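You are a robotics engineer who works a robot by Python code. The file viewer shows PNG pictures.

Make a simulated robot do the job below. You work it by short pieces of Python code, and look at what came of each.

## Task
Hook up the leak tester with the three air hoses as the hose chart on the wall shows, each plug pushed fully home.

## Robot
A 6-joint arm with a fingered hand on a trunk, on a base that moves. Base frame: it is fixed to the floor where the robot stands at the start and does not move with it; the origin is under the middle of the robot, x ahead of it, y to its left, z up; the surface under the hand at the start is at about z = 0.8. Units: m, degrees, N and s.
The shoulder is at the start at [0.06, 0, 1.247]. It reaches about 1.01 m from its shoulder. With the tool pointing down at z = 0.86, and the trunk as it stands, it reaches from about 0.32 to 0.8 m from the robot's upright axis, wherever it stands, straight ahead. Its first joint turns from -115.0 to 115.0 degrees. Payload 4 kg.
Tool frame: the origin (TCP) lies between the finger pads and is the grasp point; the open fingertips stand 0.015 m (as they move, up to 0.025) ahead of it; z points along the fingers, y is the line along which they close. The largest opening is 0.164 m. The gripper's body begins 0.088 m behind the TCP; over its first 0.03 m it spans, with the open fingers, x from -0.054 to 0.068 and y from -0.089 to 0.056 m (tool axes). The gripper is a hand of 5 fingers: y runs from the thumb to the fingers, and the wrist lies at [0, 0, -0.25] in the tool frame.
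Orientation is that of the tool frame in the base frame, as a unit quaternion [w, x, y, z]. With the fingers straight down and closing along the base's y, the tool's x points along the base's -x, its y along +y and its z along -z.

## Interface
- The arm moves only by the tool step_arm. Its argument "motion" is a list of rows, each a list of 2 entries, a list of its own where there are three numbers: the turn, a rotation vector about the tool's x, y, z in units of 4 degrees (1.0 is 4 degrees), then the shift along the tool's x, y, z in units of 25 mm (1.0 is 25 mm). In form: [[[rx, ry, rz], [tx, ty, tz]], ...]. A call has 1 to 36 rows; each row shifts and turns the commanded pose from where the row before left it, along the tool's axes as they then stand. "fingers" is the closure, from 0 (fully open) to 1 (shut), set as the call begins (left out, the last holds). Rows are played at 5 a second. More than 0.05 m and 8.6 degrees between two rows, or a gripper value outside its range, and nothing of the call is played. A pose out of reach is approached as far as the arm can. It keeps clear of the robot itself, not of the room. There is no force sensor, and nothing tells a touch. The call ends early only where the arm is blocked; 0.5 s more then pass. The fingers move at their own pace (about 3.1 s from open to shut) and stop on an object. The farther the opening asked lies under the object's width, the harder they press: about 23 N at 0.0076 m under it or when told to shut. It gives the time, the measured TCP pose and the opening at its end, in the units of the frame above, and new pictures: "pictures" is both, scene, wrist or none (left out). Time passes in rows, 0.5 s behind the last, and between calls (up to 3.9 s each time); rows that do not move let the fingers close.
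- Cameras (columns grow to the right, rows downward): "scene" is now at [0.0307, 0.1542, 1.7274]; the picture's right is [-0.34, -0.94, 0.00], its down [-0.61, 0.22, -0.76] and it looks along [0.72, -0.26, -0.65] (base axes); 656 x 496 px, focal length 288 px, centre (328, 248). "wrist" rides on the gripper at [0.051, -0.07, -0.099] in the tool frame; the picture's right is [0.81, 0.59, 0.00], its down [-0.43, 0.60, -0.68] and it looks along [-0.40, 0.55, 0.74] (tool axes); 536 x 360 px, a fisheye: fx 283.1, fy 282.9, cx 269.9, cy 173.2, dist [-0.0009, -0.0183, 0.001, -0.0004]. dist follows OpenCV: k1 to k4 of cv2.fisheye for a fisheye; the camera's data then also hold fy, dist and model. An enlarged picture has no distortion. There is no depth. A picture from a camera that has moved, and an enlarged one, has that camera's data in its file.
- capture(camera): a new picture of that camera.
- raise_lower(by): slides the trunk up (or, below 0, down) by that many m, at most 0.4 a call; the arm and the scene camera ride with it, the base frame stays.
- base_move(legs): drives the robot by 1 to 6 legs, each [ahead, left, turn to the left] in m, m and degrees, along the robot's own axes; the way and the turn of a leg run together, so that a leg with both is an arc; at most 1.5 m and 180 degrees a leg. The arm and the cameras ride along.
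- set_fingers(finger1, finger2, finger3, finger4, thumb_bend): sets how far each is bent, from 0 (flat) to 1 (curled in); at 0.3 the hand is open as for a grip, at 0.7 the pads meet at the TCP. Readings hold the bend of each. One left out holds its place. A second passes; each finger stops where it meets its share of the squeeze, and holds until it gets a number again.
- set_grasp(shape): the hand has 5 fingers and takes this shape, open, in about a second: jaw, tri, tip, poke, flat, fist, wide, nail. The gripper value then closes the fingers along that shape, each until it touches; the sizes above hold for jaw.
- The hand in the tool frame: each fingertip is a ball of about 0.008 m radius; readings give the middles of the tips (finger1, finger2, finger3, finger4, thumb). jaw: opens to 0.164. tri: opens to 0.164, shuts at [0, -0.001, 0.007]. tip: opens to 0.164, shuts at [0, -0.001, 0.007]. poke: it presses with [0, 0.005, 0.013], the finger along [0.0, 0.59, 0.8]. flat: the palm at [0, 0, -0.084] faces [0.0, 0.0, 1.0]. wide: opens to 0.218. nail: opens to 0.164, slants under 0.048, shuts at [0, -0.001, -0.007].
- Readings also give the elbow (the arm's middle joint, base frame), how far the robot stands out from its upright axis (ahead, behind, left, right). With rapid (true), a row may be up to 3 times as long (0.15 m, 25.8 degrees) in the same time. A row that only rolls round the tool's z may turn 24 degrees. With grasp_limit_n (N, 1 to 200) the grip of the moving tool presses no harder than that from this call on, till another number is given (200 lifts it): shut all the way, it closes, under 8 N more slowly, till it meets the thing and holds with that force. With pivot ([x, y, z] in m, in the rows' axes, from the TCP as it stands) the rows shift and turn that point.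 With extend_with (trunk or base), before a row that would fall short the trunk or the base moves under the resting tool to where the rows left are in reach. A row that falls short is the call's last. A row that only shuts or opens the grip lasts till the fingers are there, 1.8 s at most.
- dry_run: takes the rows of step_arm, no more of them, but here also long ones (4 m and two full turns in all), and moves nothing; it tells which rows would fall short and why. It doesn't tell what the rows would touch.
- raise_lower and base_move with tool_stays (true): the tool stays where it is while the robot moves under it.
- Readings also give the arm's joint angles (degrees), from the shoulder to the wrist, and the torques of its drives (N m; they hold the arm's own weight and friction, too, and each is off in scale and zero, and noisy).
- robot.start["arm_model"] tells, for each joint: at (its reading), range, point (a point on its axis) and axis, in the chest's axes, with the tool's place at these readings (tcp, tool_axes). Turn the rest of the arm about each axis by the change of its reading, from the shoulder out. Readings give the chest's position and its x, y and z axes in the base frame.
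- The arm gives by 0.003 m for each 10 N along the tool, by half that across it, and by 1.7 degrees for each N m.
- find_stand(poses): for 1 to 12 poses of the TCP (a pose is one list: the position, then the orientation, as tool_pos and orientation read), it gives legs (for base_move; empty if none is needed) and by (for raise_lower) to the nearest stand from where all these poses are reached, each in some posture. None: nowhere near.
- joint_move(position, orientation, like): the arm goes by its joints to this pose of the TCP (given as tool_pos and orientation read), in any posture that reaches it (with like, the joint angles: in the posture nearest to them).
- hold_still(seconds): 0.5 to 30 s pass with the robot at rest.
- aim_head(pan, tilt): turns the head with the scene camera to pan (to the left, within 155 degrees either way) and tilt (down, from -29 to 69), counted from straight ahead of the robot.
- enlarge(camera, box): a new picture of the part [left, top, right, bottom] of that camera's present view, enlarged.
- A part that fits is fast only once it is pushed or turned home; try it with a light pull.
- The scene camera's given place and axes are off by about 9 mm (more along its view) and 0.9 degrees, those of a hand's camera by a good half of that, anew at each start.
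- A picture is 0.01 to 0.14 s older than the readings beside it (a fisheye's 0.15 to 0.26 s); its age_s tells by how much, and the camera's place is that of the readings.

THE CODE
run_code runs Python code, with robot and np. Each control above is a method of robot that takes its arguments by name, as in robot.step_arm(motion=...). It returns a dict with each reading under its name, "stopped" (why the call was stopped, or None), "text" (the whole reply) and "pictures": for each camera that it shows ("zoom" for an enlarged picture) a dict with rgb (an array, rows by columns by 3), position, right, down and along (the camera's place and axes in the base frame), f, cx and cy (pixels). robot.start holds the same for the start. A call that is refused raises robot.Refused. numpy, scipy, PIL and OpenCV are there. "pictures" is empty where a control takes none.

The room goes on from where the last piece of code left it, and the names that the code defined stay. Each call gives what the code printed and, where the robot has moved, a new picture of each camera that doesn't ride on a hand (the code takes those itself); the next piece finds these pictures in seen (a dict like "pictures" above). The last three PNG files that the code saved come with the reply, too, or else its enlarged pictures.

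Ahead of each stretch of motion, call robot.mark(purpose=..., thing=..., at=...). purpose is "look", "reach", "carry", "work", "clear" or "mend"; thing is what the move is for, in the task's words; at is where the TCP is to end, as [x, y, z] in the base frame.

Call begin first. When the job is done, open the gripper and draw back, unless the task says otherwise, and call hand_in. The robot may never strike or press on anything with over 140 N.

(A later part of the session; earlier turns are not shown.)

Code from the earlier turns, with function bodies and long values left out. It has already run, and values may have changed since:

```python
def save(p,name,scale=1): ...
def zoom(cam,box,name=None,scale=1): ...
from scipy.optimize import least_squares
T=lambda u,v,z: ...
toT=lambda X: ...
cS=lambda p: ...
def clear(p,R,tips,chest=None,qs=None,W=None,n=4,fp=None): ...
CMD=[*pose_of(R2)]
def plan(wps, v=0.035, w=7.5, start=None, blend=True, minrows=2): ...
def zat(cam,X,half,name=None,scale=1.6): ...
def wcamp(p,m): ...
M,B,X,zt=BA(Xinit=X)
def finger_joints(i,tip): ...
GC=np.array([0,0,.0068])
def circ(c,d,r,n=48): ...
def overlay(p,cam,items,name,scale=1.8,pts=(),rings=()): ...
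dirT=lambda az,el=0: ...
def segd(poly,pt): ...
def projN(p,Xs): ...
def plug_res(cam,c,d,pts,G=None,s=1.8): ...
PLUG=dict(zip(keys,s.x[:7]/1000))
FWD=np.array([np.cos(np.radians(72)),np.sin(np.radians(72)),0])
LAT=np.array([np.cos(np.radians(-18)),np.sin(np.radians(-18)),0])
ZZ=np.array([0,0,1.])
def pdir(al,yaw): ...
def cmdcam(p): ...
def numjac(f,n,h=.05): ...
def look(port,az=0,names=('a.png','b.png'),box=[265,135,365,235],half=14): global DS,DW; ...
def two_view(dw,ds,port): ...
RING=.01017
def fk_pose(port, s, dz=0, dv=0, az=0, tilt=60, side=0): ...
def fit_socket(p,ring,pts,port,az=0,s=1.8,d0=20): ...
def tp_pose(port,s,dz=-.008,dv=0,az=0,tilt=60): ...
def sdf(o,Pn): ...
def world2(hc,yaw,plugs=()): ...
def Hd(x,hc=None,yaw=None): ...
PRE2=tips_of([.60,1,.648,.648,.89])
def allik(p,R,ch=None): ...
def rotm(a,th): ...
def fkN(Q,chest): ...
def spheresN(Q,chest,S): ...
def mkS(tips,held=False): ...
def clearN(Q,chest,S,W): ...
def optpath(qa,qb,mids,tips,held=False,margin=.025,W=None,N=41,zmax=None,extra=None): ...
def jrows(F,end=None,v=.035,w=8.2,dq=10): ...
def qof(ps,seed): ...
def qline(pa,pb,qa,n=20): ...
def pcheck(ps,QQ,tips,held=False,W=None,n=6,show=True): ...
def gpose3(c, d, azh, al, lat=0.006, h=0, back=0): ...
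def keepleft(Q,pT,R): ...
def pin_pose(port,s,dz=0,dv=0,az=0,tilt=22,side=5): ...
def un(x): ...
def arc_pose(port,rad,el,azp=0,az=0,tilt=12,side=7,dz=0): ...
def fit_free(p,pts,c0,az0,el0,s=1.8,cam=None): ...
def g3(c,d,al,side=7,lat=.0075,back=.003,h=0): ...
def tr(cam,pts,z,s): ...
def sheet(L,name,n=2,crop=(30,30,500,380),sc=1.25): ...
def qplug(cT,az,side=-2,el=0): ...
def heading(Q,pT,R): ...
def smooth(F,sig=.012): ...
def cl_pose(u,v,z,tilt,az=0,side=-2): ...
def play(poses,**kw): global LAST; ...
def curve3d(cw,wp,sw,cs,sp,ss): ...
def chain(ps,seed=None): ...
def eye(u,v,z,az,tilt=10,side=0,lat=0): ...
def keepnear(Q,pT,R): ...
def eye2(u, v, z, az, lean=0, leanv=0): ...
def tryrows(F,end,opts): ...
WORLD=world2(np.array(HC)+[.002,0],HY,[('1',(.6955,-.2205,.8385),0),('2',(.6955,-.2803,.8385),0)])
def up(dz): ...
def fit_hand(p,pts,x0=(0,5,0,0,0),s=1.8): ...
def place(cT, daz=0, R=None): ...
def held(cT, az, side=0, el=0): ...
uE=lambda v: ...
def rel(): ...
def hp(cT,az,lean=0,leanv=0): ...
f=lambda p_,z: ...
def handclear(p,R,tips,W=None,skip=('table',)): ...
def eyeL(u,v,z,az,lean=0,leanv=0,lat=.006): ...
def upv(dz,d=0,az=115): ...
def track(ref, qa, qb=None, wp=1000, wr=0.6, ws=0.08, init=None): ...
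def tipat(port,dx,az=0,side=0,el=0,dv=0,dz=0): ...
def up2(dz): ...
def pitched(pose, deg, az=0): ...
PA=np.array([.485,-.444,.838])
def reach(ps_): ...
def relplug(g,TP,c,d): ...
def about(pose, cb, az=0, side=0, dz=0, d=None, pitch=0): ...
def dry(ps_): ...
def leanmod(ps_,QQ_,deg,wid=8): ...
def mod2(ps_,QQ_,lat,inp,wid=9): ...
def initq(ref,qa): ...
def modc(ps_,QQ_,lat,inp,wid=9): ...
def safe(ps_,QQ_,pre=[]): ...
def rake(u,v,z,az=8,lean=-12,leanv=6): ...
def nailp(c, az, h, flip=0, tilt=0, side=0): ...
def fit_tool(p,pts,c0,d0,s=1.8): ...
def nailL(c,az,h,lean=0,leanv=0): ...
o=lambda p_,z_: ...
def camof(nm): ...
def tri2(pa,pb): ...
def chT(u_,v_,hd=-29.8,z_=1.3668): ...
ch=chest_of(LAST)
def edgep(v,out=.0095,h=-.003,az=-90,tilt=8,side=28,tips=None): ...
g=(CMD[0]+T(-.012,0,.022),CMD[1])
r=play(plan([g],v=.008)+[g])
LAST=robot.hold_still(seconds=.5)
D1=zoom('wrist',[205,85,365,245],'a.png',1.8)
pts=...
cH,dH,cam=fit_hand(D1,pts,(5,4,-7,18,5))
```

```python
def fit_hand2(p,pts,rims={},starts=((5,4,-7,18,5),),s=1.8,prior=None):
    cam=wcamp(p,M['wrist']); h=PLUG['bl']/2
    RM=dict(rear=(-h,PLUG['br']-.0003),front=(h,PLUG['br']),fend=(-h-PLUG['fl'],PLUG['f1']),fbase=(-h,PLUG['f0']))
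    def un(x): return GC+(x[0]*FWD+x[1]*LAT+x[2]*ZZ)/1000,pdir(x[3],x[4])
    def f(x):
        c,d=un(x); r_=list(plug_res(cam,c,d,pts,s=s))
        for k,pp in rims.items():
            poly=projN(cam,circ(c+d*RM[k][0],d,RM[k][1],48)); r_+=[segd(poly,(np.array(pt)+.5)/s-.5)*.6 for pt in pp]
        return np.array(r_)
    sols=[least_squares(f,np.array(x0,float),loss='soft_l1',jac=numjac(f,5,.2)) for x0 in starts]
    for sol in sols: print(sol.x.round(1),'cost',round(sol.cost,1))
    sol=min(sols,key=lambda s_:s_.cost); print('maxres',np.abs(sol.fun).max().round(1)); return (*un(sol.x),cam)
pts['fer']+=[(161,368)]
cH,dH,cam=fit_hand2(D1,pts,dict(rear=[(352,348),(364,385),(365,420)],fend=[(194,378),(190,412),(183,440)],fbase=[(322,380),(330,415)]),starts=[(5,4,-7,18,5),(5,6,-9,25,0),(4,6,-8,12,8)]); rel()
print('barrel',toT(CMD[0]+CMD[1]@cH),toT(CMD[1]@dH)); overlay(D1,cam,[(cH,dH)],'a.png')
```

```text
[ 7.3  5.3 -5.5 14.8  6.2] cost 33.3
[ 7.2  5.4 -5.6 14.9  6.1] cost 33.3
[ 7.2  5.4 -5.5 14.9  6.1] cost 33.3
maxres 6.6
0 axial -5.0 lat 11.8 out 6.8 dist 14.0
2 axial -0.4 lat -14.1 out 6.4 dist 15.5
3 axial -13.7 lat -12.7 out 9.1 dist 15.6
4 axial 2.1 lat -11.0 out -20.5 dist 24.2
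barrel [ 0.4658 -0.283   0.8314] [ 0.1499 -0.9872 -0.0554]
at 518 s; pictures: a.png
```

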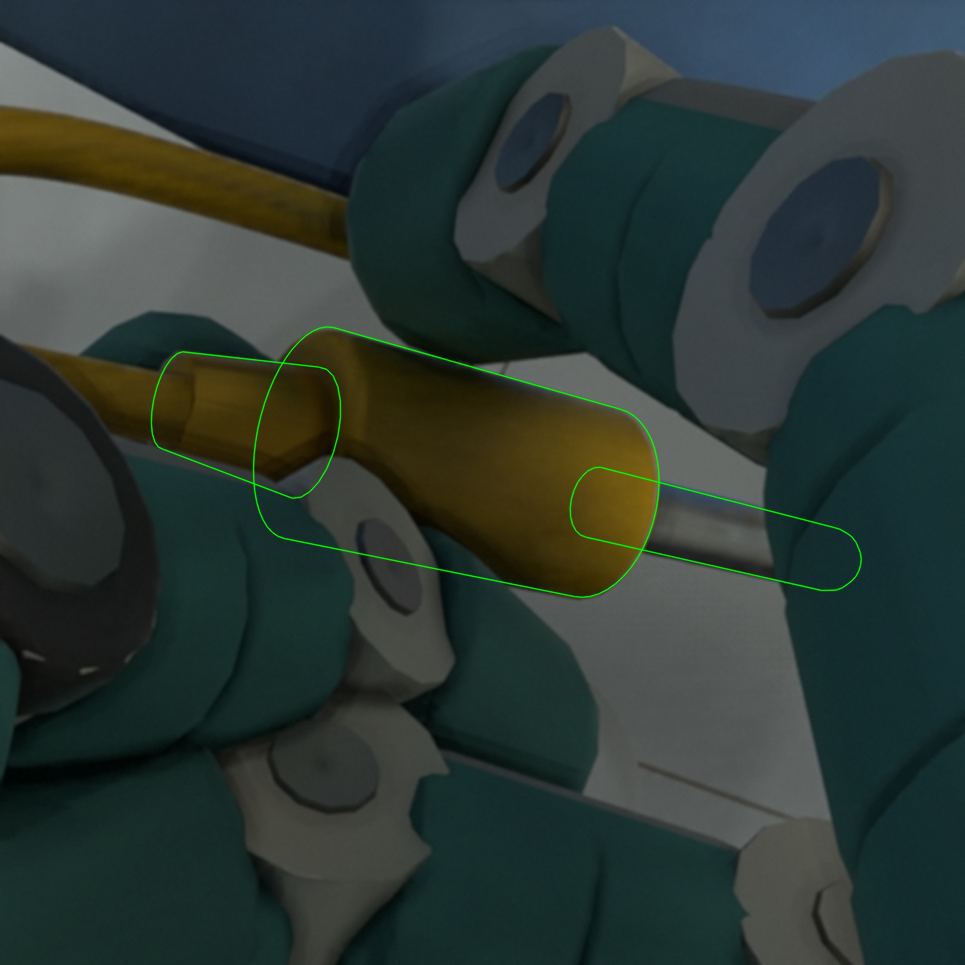

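```python
for b_,(y_,z_) in[(.86,(.0168,-.0187)),(.82,(.0132,-.015)),(.78,(.0095,-.0113)),(.73,(.005,-.0067))]:
    J=finger_joints(4,[0,y_,z_]); o=[]
    for Pp in(J[2],(J[2]+J[3])/2,J[3]):
        t_=Pp-cH; ax=t_@dH; rad=t_-ax*dH; o.append((round(ax*1000,1),round(rad@LAT*1000,1),round(np.linalg.norm(rad)*1000,1)))
    print(b_,np.round(J[2],4),[tuple(float(x_) for x_ in a_) for a_ in o])
D2=zat('scene',CMD[0],14,'b.png',1.6)
```

```text
0.86 [ 0.     -0.0049 -0.0223] [(-17.8, -2.0, 19.8), (-7.8, -6.4, 21.6), (2.2, -10.8, 24.1)]
0.82 [ 0.     -0.0082 -0.0201] [(-20.2, -0.7, 16.7), (-10.1, -5.1, 17.6), (-0.0, -9.5, 19.5)]
0.78 [ 0.     -0.0115 -0.018 ] [(-22.5, 0.6, 13.9), (-12.4, -3.8, 13.8), (-2.3, -8.1, 15.0)]
0.73 [ 0.     -0.0151 -0.0156] [(-25.1, 2.0, 10.9), (-15.1, -2.2, 9.1), (-5.1, -6.4, 9.5)]
at 518 s; pictures: b.png
```

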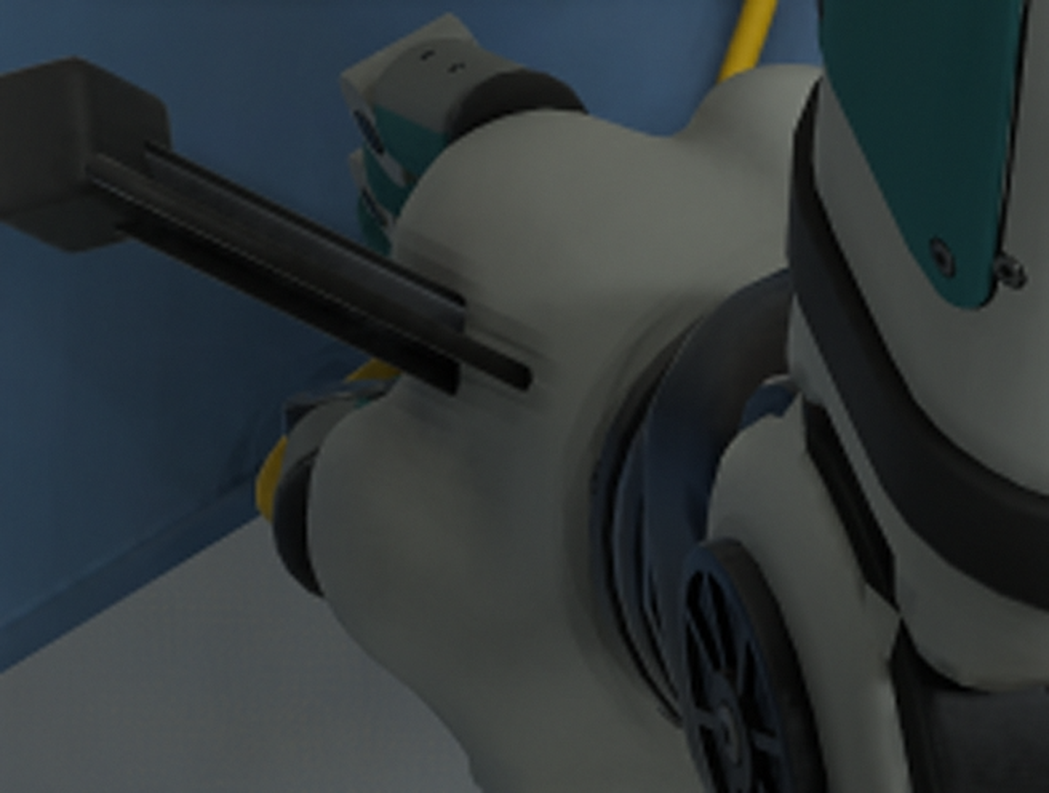

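```python
LAST=robot.set_fingers(thumb_bend=.80); print(LAST['bend'],LAST['fingertips'])
LAST=robot.hold_still(seconds=.5); print(LAST['bend'],LAST['fingertips'])
D1=zoom('wrist',[205,85,365,245]); overlay(D1,wcamp(D1,M['wrist']),[(cH,dH)],'a.png')
```

```text
[0.65, 1.0, 0.67, 0.68, 0.81] [[0.0161, -0.0041, 0.0072], [-0.0125, -0.0165, -0.0471], [-0.0078, 0.0099, 0.0083], [-0.0127, -0.0037, 0.0065], [0.0002, 0.0123, -0.015]]
[0.65, 1.0, 0.69, 0.68, 0.83] [[0.0173, -0.0056, 0.0073], [-0.0125, -0.0165, -0.0471], [-0.006, 0.0077, 0.0066], [-0.0102, -0.0046, 0.0074], [-0.0003, 0.0114, -0.012]]
at 520 s; pictures: scene, a.png
```

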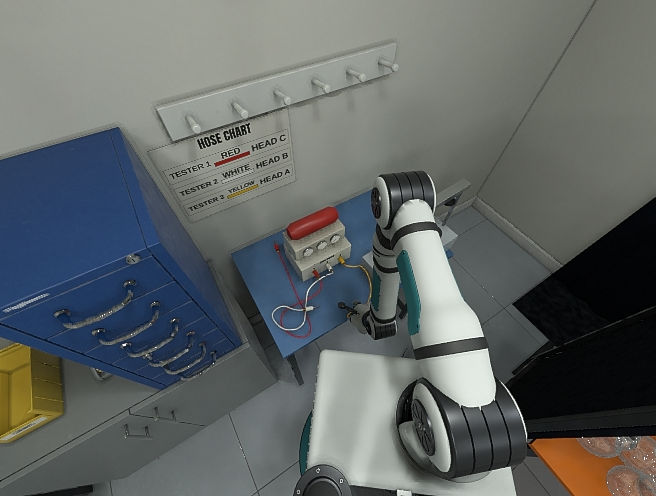

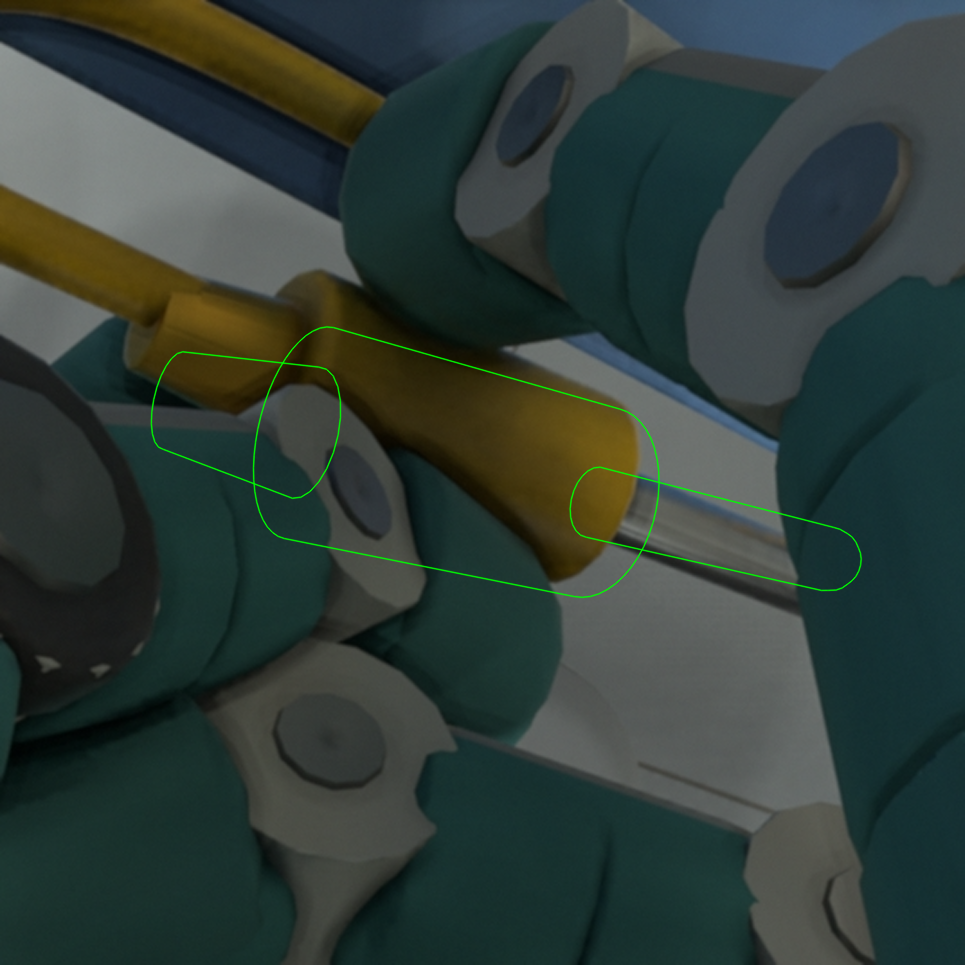

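```python
save(D1,'b.png',1.8)
pts=dict(bar=[(320,269),(345,277),(520,349),(600,387),(630,415),(638,460),(625,520),(592,565),(560,580),(282,290)],pin=[(645,477),(720,508),(780,535),(625,548),(700,577),(790,611)],fer=[(205,279),(240,287),(270,295),(135,368),(180,393),(225,412)])
cH,dH,cam=fit_hand2(D1,pts,{},starts=[(5,6,-3,5,2),(5,6,-6,15,-3)]); rel(); overlay(D1,cam,[(cH,dH)],'a.png')
print('barrel',toT(CMD[0]+CMD[1]@cH),toT(CMD[1]@dH))
```

```text
[ 3.5  7.6 -6.1 10.6  1.2] cost 9.3
[ 3.5  7.7 -6.2 11.   0.9] cost 9.3
maxres 2.8
0 axial -1.9 lat 10.5 out 7.0 dist 12.8
2 axial 2.8 lat -15.8 out 5.4 dist 16.7
3 axial -9.8 lat -15.8 out 8.6 dist 18.1
4 axial 4.6 lat -11.6 out -13.5 dist 18.0
barrel [ 0.4678 -0.2792  0.8325] [ 0.0388 -0.9985 -0.0383]
at 520 s; pictures: b.png, a.png
```

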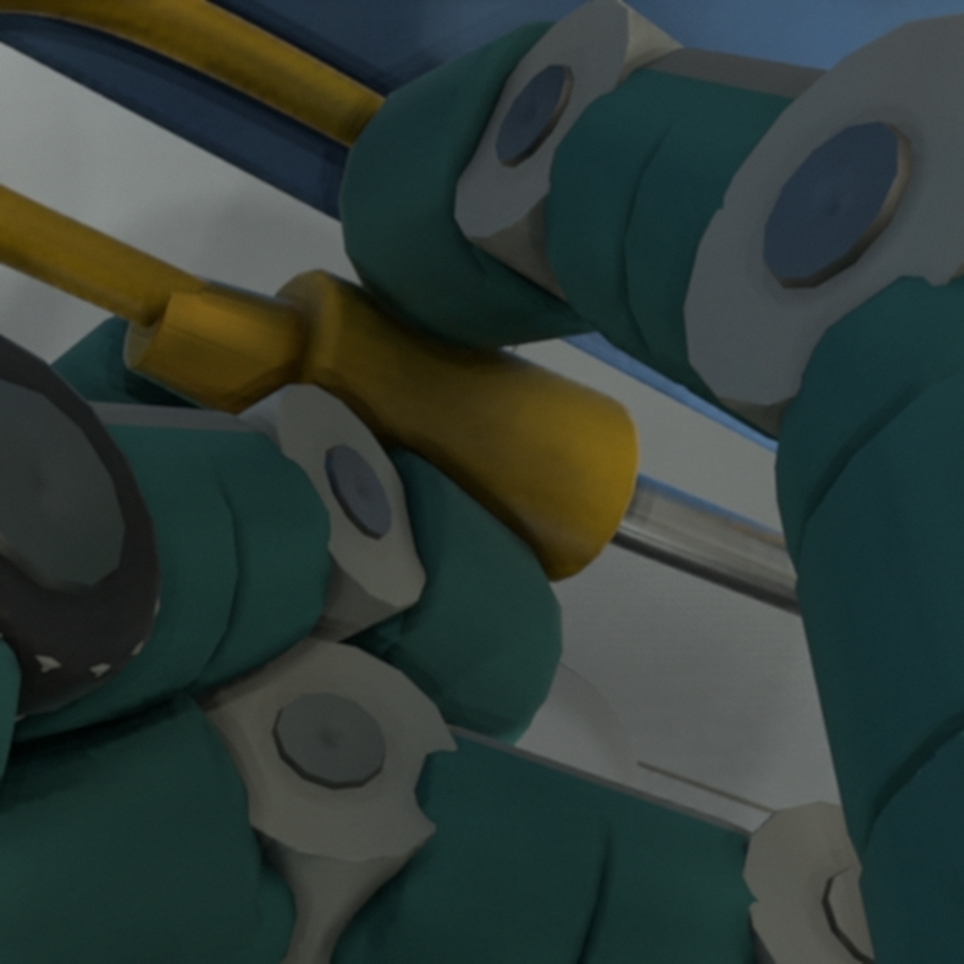

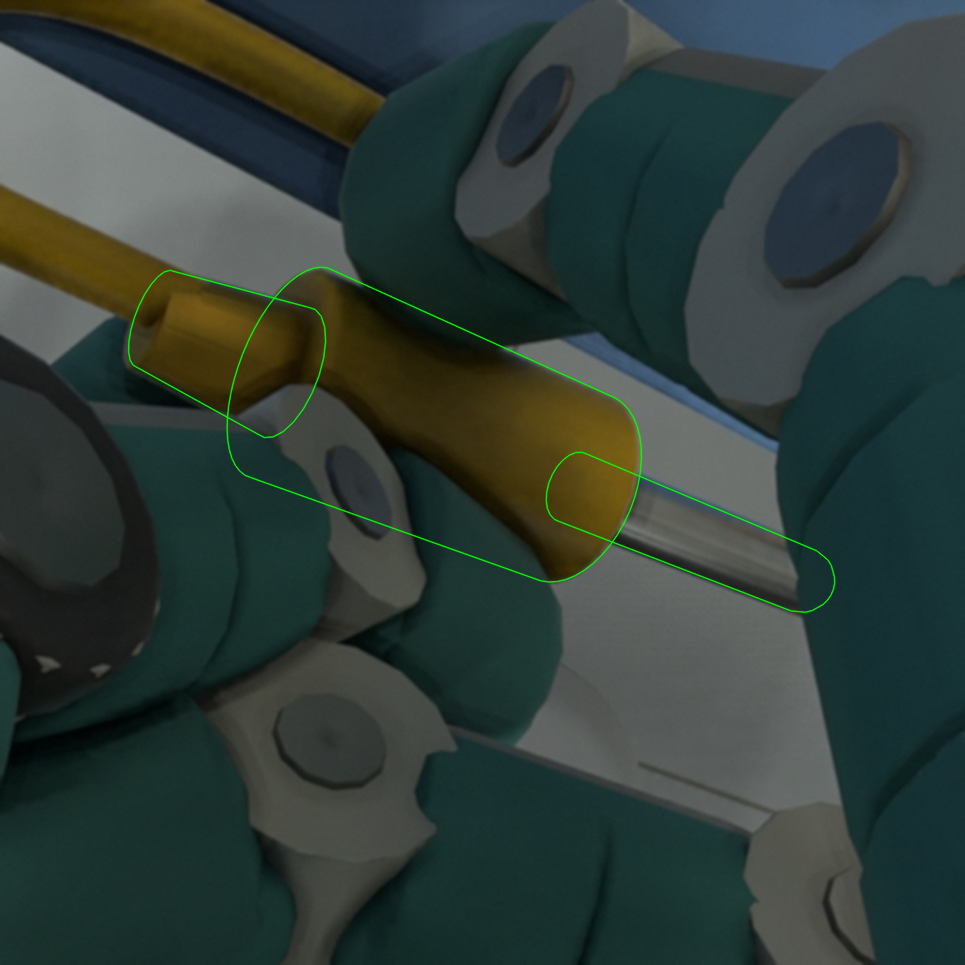

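```python
HT=[np.array(t) for t in LAST['fingertips']]; HT[1]=np.array(PRE2[1])
WORLD['head']=('rot',WORLD['head'][1],np.array([.569,-.599]),3.3)
AZH=3.3
pre=tipat(PA,-.02,AZH,0,dv=.012)
ref=plan([held((.44,-.31,.838),-64,20),held((.42,-.37,.84),-30,9),pre],v=.016,w=6.5); QQ=chain(ref); ok=pcheck(ref,QQ,HT,held=True); print(QQ[::2].round(0))
for dx in(0,.010,.015,.02): print(dx,clear(*tipat(PA,dx,AZH,0),HT,ch,QQ[-1],n=4)[2],clear(*tipat(PA,dx,AZH,-12),HT,ch,QQ[-1],n=3)[2])
if ok:
    r=play(ref+[ref[-1]]); print(r['bend'],r['fingertips'])
    look(PA,AZH,box=[215,85,395,265],half=20)
```

```text
17 rows [('f4/table', (20, 0)), ('plug/head', (22, 14)), ('f3/discA', (77, 16)), ('plug/postL', (98, 13)), ('wrist/padA', (115, 16)), ('fore/bar', (129, 16))]
qmin [-14.  64.   0. 113. -67. -48.  33.] qmax [ 12.  71.   0. 128.  -5. -10.  89.]
[[0.459, -0.278, 0.829], [0.439, -0.301, 0.834], [0.425, -0.333, 0.837], [0.415, -0.368, 0.838], [0.415, -0.405, 0.838], [0.417, -0.44, 0.838]]
every row is in reach
[[-14.  71.   0. 128.  -5. -48.  89.]
 [ -8.  69.   0. 128. -13. -43.  78.]
 [ -2.  67.   0. 128. -21. -36.  67.]
 [  3.  66.   0. 126. -27. -29.  58.]
 [  6.  65.   0. 123. -35. -23.  50.]
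 [  8.  64.   0. 121. -43. -17.  43.]
 [ 10.  64.   0. 118. -51. -14.  38.]
 [ 11.  64.   0. 114. -61. -11.  34.]
 [ 12.  64.   0. 113. -67. -10.  33.]]
0 [('f2/head', 20), ('f3/head', 24), ('f5/head', 33), ('f3/table', 37)] [('f2/head', 20), ('f3/head', 24), ('f5/head', 33)]
0.01 [('f2/head', 10), ('f3/head', 14), ('f5/head', 23), ('f1/head', 29)] [('f2/head', 10), ('f3/head', 14), ('f5/head', 23)]
0.015 [('f2/head', 5), ('f3/head', 9), ('f5/head', 18), ('f1/head', 24)] [('f2/head', 5), ('f3/head', 9), ('f5/head', 18)]
0.02 [('f2/head', 0), ('f3/head', 4), ('f5/head', 13), ('f1/head', 19)] [('f2/head', 0), ('f3/head', 4), ('f5/head', 13)]
t 525.6 stop None T [ 0.4195 -0.4445  0.8382] err(mm,T) [ 1.9 -1.   0.3] rot [ 0.1  0.  -0. ] w 0.0159 q [12.2, 64.0, 0.0, 112.9, -68.4, -9.5, 34.3] tau [1.13, -21.76, 2.12, -2.56, 0.11, -0.13, -0.21]
[0.65, 1.0, 0.68, 0.68, 0.81] [[0.0169, -0.0036, 0.007], [-0.0125, -0.0165, -0.0471], [-0.0055, 0.0084, 0.007], [-0.0107, -0.0041, 0.0078], [0.0003, 0.0121, -0.0125]]
at 526 s; pictures: scene, a.png, b.png
```

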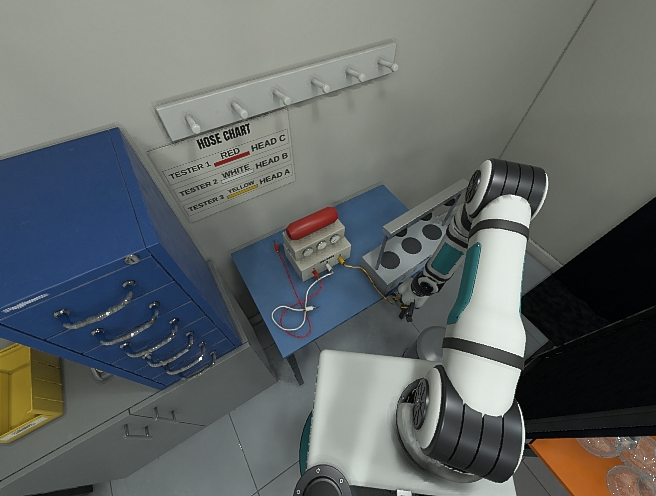

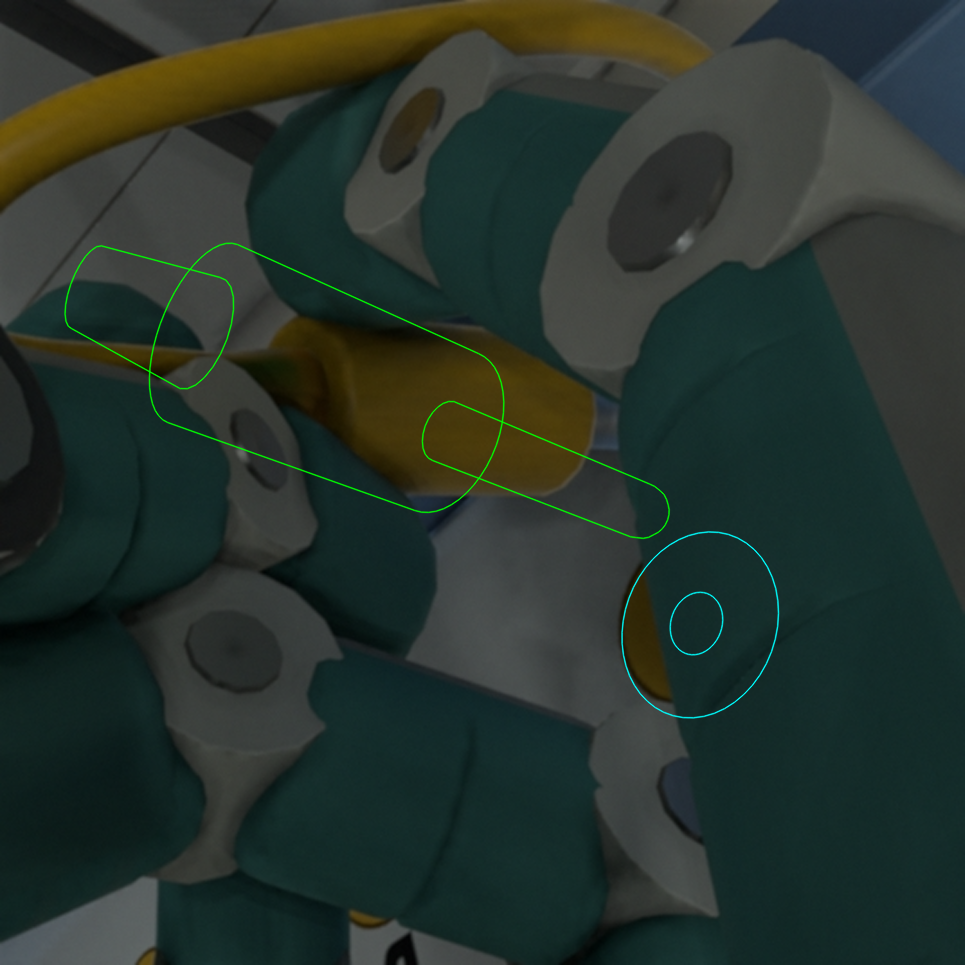

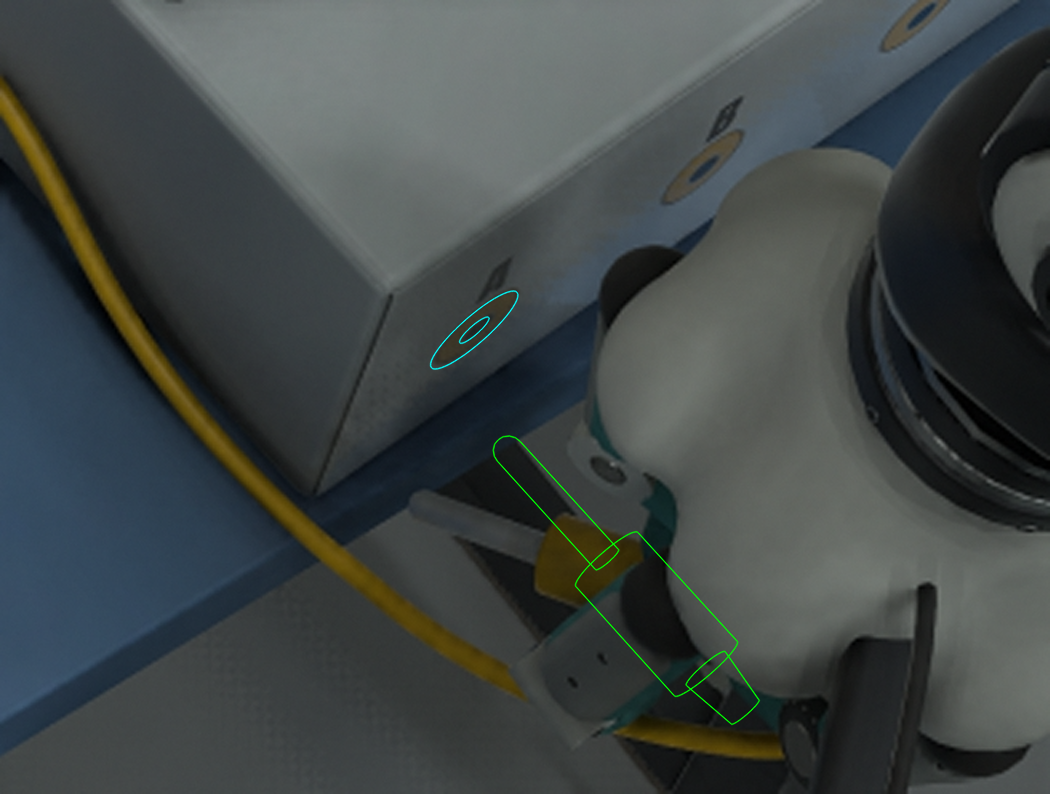

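```python
DW=zoom('wrist',[235,105,375,245],'a.png',1.8)
DS=zat('scene',T(*PA)+T(-.035,.015,0),12,'b.png',1.6)
```

```text
at 526 s; pictures: a.png, b.png
```

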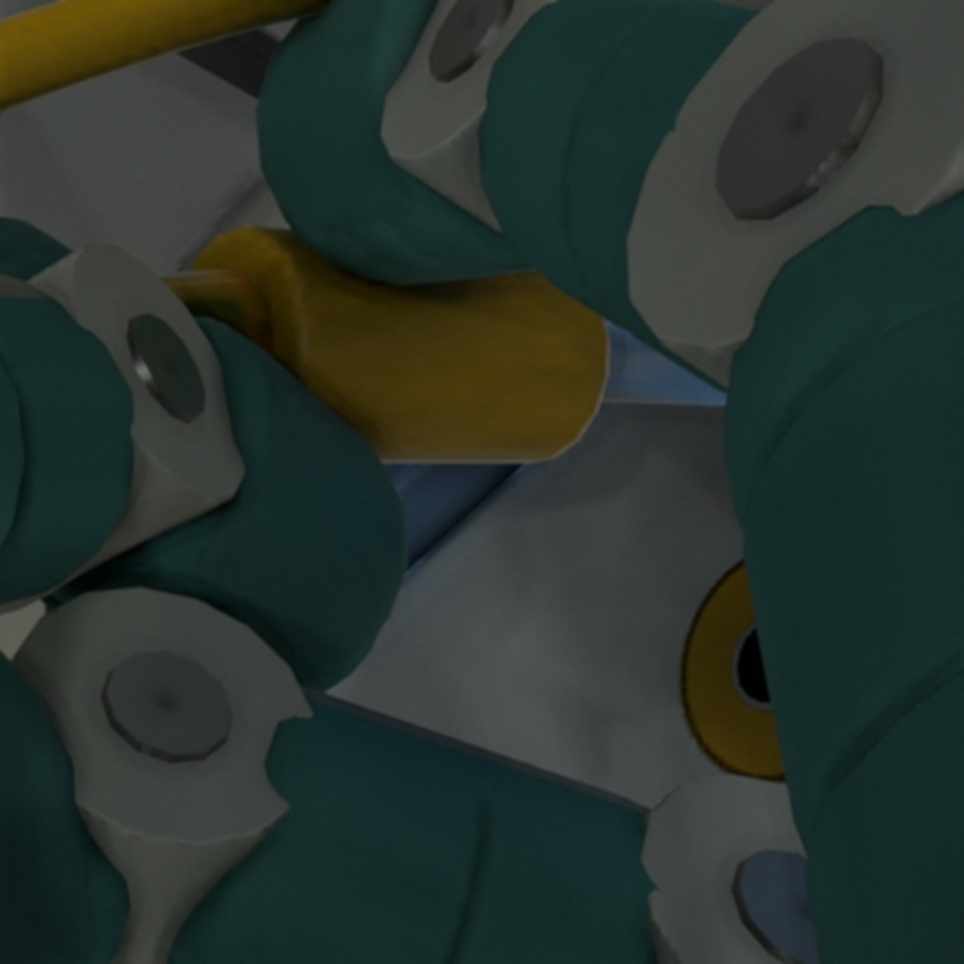

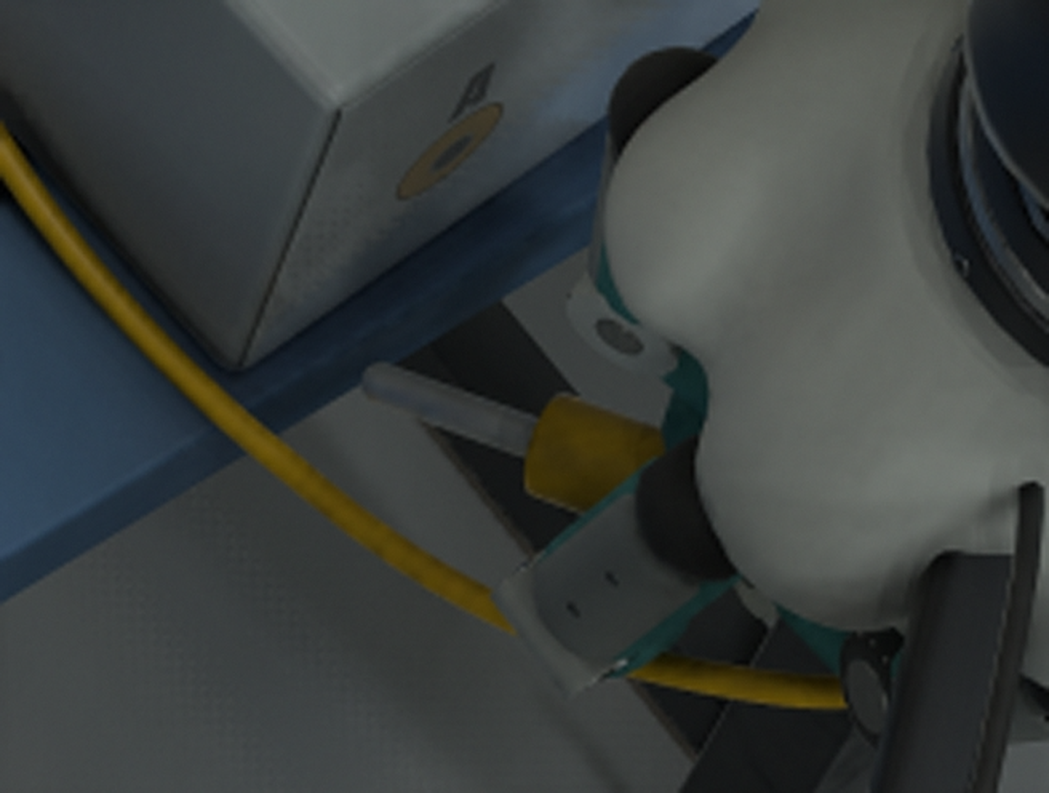

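```python
def fit2(DW,pw,DS,psc,x0,sw=1.8,ss=1.6,off=(0,0)):
    cw=cmdcam(DW); cs=cS(DS)
    def un(x): return GC+(x[0]*FWD+x[1]*LAT+x[2]*ZZ)/1000,pdir(x[3],x[4])
    def f(x):
        c,d=un(x); c,d=CMD[0]+CMD[1]@c,CMD[1]@d
        cs2=dict(cs); cs2['cx']=cs['cx']+x[5]; cs2['cy']=cs['cy']+x[6]
        return np.r_[plug_res(cw,c,d,pw,s=sw),plug_res(cs2,c,d,psc,s=ss),(x[5]-off[0])/4,(x[6]-off[1])/4]
    sol=least_squares(f,np.r_[x0,off].astype(float),loss='soft_l1',jac=numjac(f,7,.2)); J=sol.jac
    print('fwd,left,out,alpha,yaw,px',sol.x.round(1),'sd',np.sqrt(np.diag(np.linalg.inv(J.T@J))).round(1),'maxres',np.abs(sol.fun).max().round(1)); return un(sol.x)
def fit_ring2(DW,rw,DS,rs,port,az,hw=(),sw=1.8,ss=1.6,sig=3):
    cw=cmdcam(DW); cs=cS(DS)
    def f(x):
        Xp=T(*(port+x/1000)); r_=[]
        for cam,pp,s,rad in((cw,rw,sw,RING),(cs,rs,ss,RING),(cw,hw,sw,.004)):
            poly=projN(cam,circ(Xp,dirT(az),rad,72)); r_+=[segd(poly,(np.array(pt)+.5)/s-.5) for pt in pp]
        return np.r_[r_,x/sig]
    sol=least_squares(f,np.zeros(3),jac=numjac(f,3,.1),loss='soft_l1'); print('port offset mm',sol.x.round(1),'res',sol.fun.round(1)); return port+sol.x/1000
pw=dict(bar=[(240,226),(205,248),(275,229),(530,273),(604,325),(609,360),(597,420),(560,457),(480,463),(400,463)],pin=[(615,402),(670,404),(720,406)],fer=[(175,273),(215,270)])
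psc=dict(bar=[(560,395),(610,411),(655,428),(535,435),(526,470),(535,495),(570,509)],pin=[(385,363),(363,378),(375,400),(450,428),(520,453),(450,388),(525,416)])
cH,dH=fit2(DW,pw,DS,psc,[15,8,-5,12,22]); rel()
PA2=fit_ring2(DW,[(738,566),(705,605),(685,660),(690,720),(720,765),(765,780)],DS,[(400,195),(412,167),(450,128),(490,103),(501,115),(485,145),(440,188)],PA,AZH,hw=[(752,628),(733,670),(745,703)])
item=[(CMD[0]+CMD[1]@cH,CMD[1]@dH)]; rg=[(T(*PA2),dirT(AZH),RING),(T(*PA2),dirT(AZH),.004)]
overlay(DW,cmdcam(DW),item,'a.png',rings=rg); overlay(DS,cS(DS),item,'b.png',scale=1.6,rings=rg); print(toT(item[0][0]),toT(item[0][1]))
```

```text
fwd,left,out,alpha,yaw,px [ 12.8   8.4   0.3 -13.   39.7   7.   -3.9] sd [0.3 0.4 0.5 1.4 0.6 1.3 1.6] maxres 18.4
0 axial -2.6 lat 10.5 out -0.6 dist 13.8
2 axial -15.2 lat -6.5 out -2.8 dist 8.6
3 axial -26.2 lat -0.6 out -3.9 dist 3.9
4 axial -5.1 lat -8.6 out -20.5 dist 22.4
port offset mm [ 0.2 -0.9 -1.3] res [-1.3  0.9  1.6  2.   0.8 -0.3  2.3 -1.1 -2.8 -4.4 -0.6 -1.6 -2.6 -0.9
 -0.6 -1.1  0.1 -0.3 -0.4]
[ 0.4312 -0.4345  0.8334] [0.6765 0.6659 0.3145]
at 526 s; pictures: a.png, b.png
```

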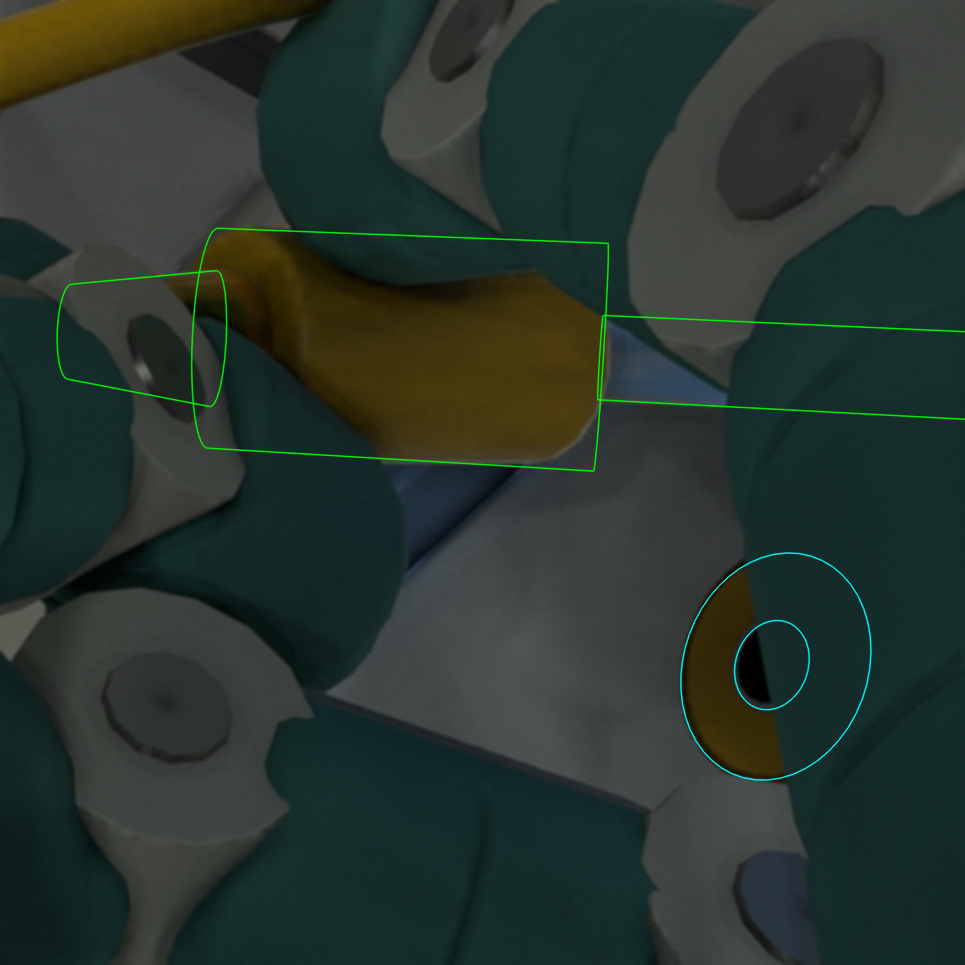

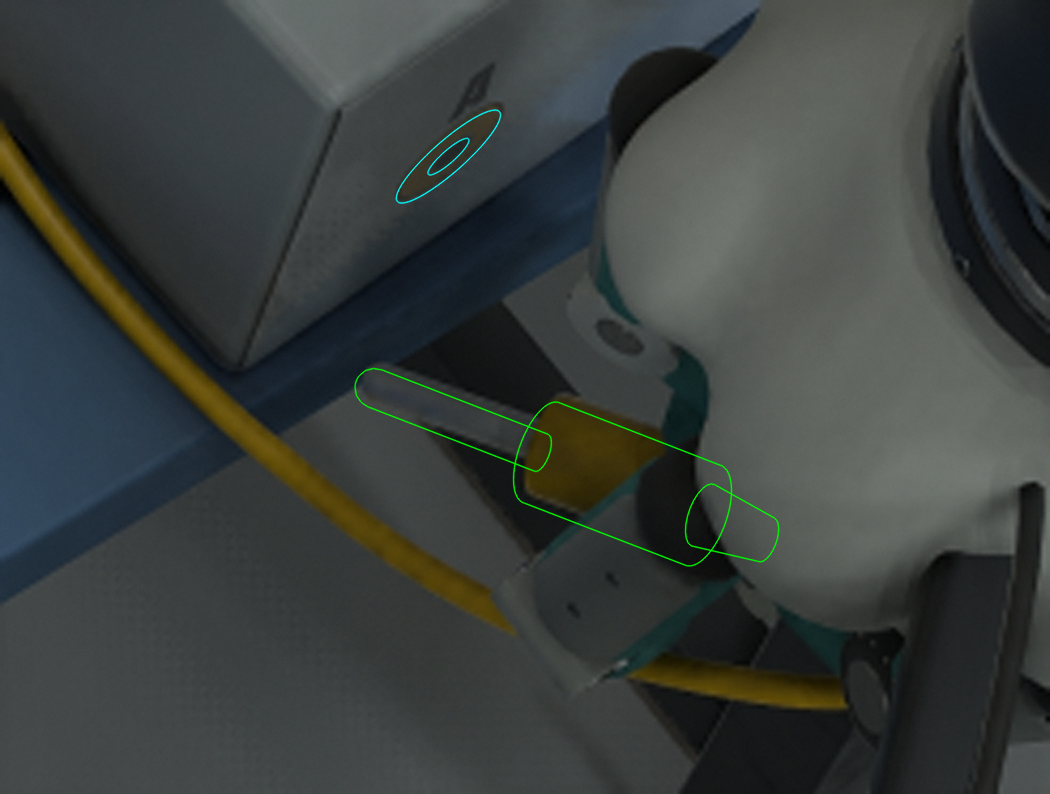

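```python
pw=dict(bar=[(240,226),(205,248),(275,229),(604,325),(609,360),(597,420),(580,442),(560,457),(480,463),(400,463)],pin=[(615,402),(670,404),(720,406)],fer=[(175,273),(215,270)])
for x0 in([15,8,-5,12,22],[16,9,-6,25,15]):
    cH,dH=fit2(DW,pw,DS,psc,x0,off=(1,-2))
rel(); item=[(CMD[0]+CMD[1]@cH,CMD[1]@dH)]
overlay(DW,cmdcam(DW),item,'a.png',rings=rg); overlay(DS,cS(DS),item,'b.png',scale=1.6,rings=rg); print(toT(item[0][0]),toT(item[0][1]))
```

```text
fwd,left,out,alpha,yaw,px [ 12.8   8.4   0.4 -13.   39.7   6.8  -4. ] sd [0.3 0.3 0.5 1.4 0.6 1.3 1.5] maxres 8.8
fwd,left,out,alpha,yaw,px [ 12.8   8.4   0.3 -13.2  39.8   6.8  -4.2] sd [0.3 0.3 0.5 1.4 0.6 1.3 1.5] maxres 8.8
0 axial -2.6 lat 10.4 out -0.6 dist 13.8
2 axial -15.2 lat -6.5 out -2.8 dist 8.6
3 axial -26.2 lat -0.6 out -3.9 dist 4.0
4 axial -5.0 lat -8.7 out -20.5 dist 22.4
[ 0.4312 -0.4345  0.8334] [0.6746 0.667  0.3163]
at 526 s; pictures: a.png, b.png
```

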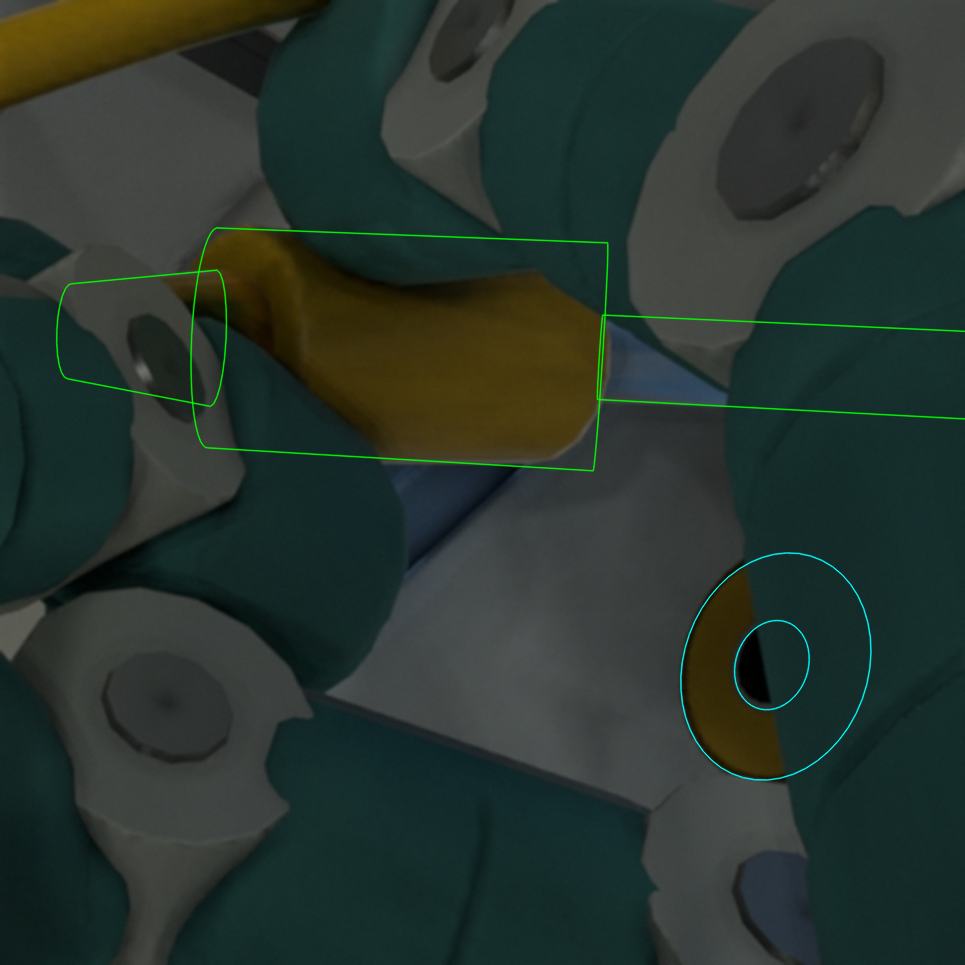

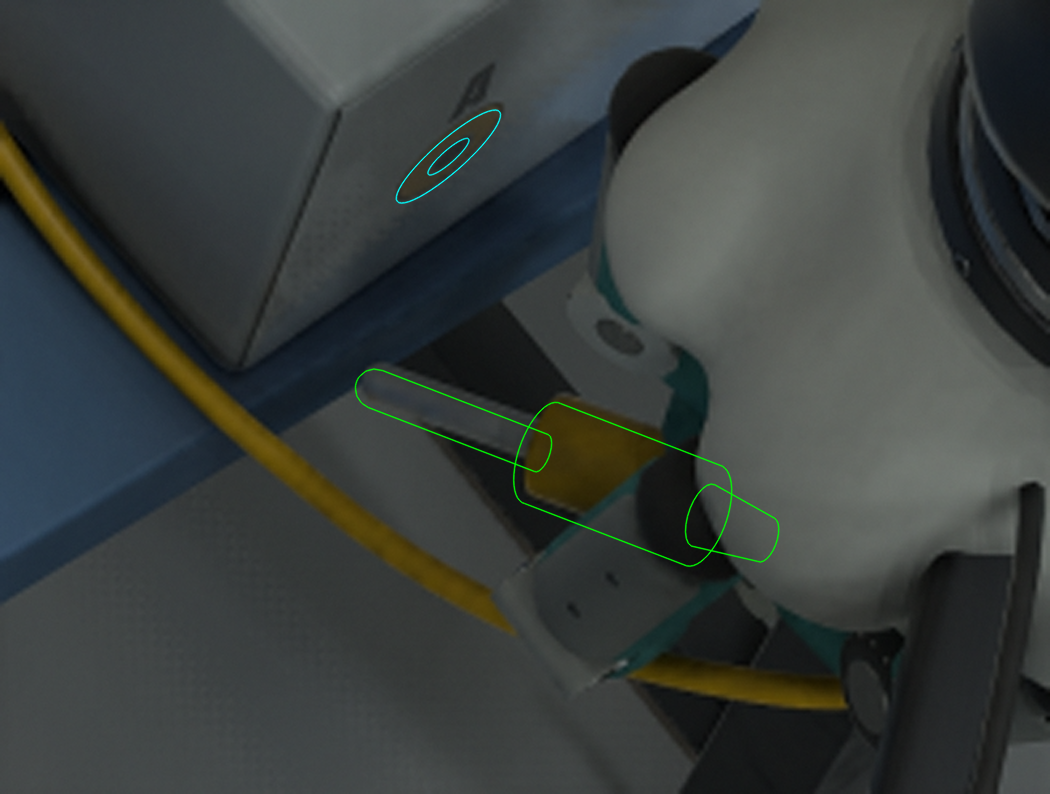

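```python
print(DW.get('age_s'),DS.get('age_s'))
cH,dH,cam=fit_hand2(DW,pw,dict(fbase=[(272,320),(262,293)]),starts=[(15,8,-5,12,22),(16,9,-6,25,15),(14,8,-3,5,28)]); rel()
item=[(CMD[0]+CMD[1]@cH,CMD[1]@dH)]
overlay(DW,cmdcam(DW),item,'a.png',rings=rg); overlay(DS,cS(DS),item,'b.png',scale=1.6,rings=rg); print(toT(item[0][0]),toT(item[0][1]))
```

```text
0.232 0.089
[13.5  6.7  2.1 22.6 11.6] cost 3.4
[13.5  6.7  2.1 22.6 11.6] cost 3.4
[13.5  6.7  2.1 22.6 11.6] cost 3.4
maxres 1.7
0 axial -9.2 lat 12.4 out 1.5 dist 12.9
2 axial -10.2 lat -12.5 out 1.9 dist 12.8
3 axial -22.3 lat -11.1 out 7.3 dist 13.3
4 axial -11.8 lat -7.8 out -17.0 dist 20.6
[ 0.4323 -0.4362  0.8318] [ 0.9505  0.2408 -0.1964]
at 526 s; pictures: a.png, b.png
```

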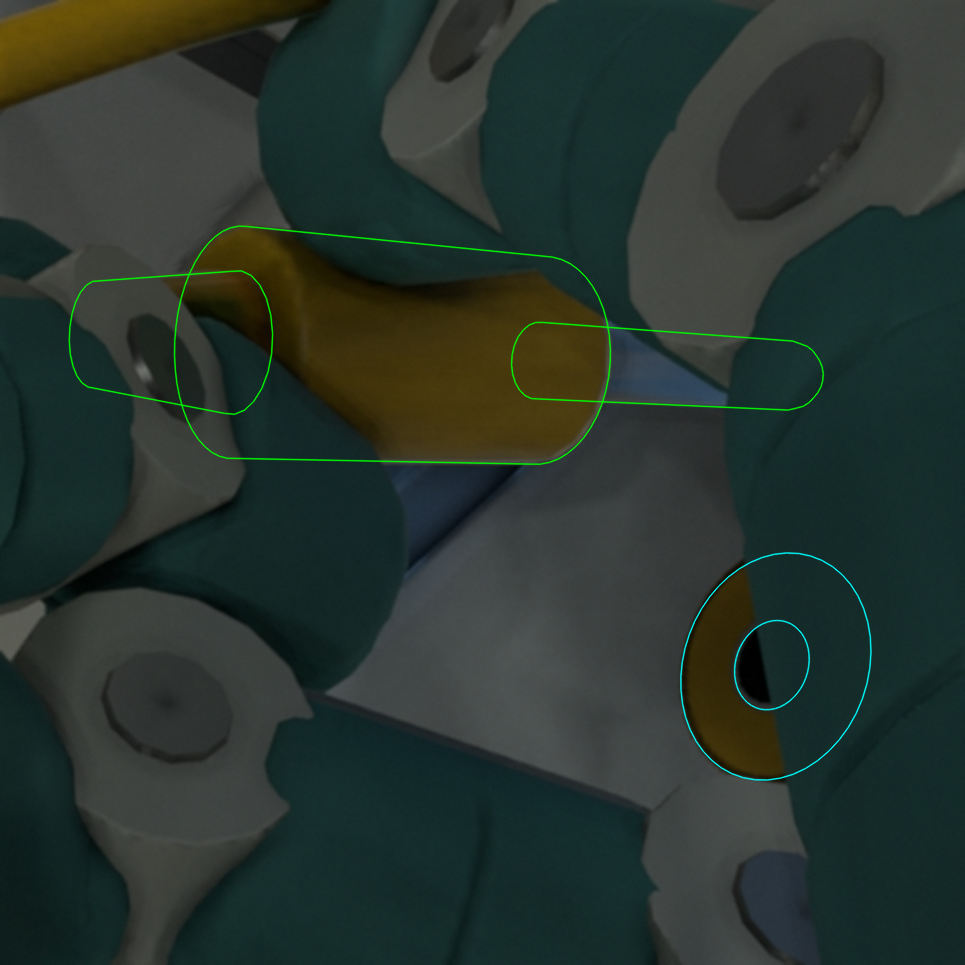

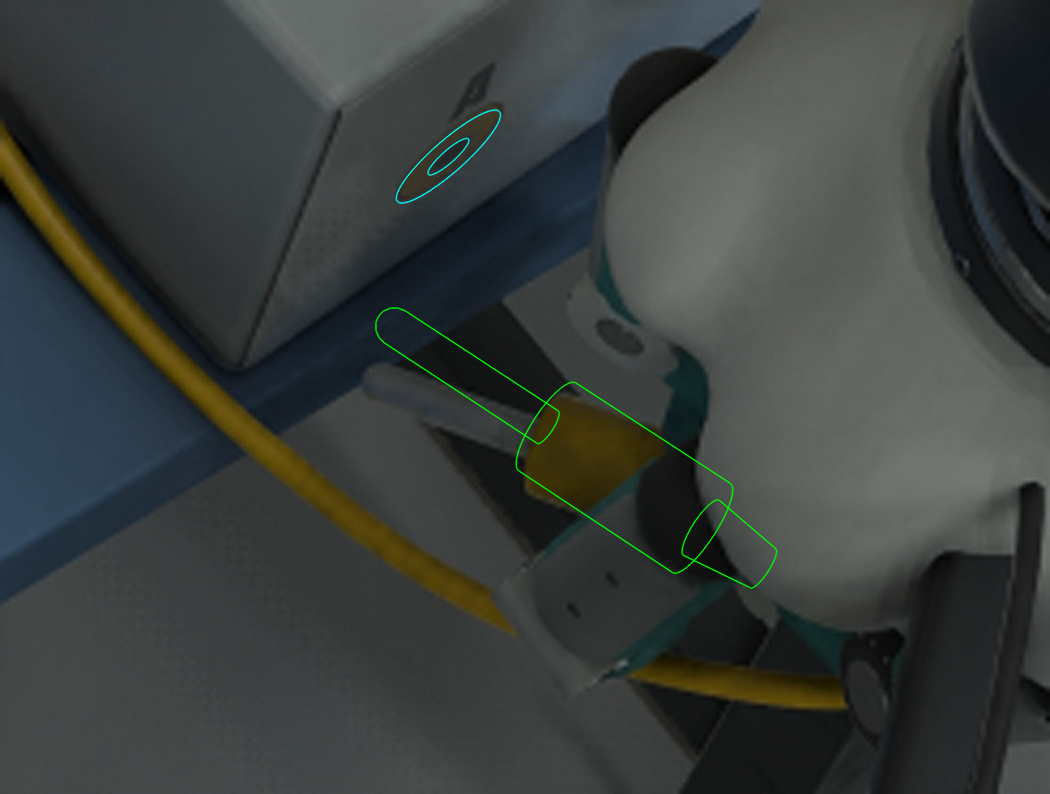

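```python
LAST=robot.hold_still(seconds=.5); print(LAST['time'],LAST['bend'],LAST['fingertips'])
DW=zoom('wrist',[235,105,375,245]); DS=zat('scene',T(*PA)+T(-.035,.015,0),16)
overlay(DW,cmdcam(DW),item,'a.png',rings=rg); overlay(DS,cS(DS),item,'b.png',scale=1.6,rings=rg)
```

```text
526.8 [0.65, 1.0, 0.69, 0.68, 0.82] [[0.0183, -0.0036, 0.0058], [-0.0125, -0.0165, -0.0471], [-0.0051, 0.0081, 0.0073], [-0.0096, -0.0039, 0.0068], [0.0003, 0.0121, -0.0125]]
at 527 s; pictures: scene, a.png, b.png
```

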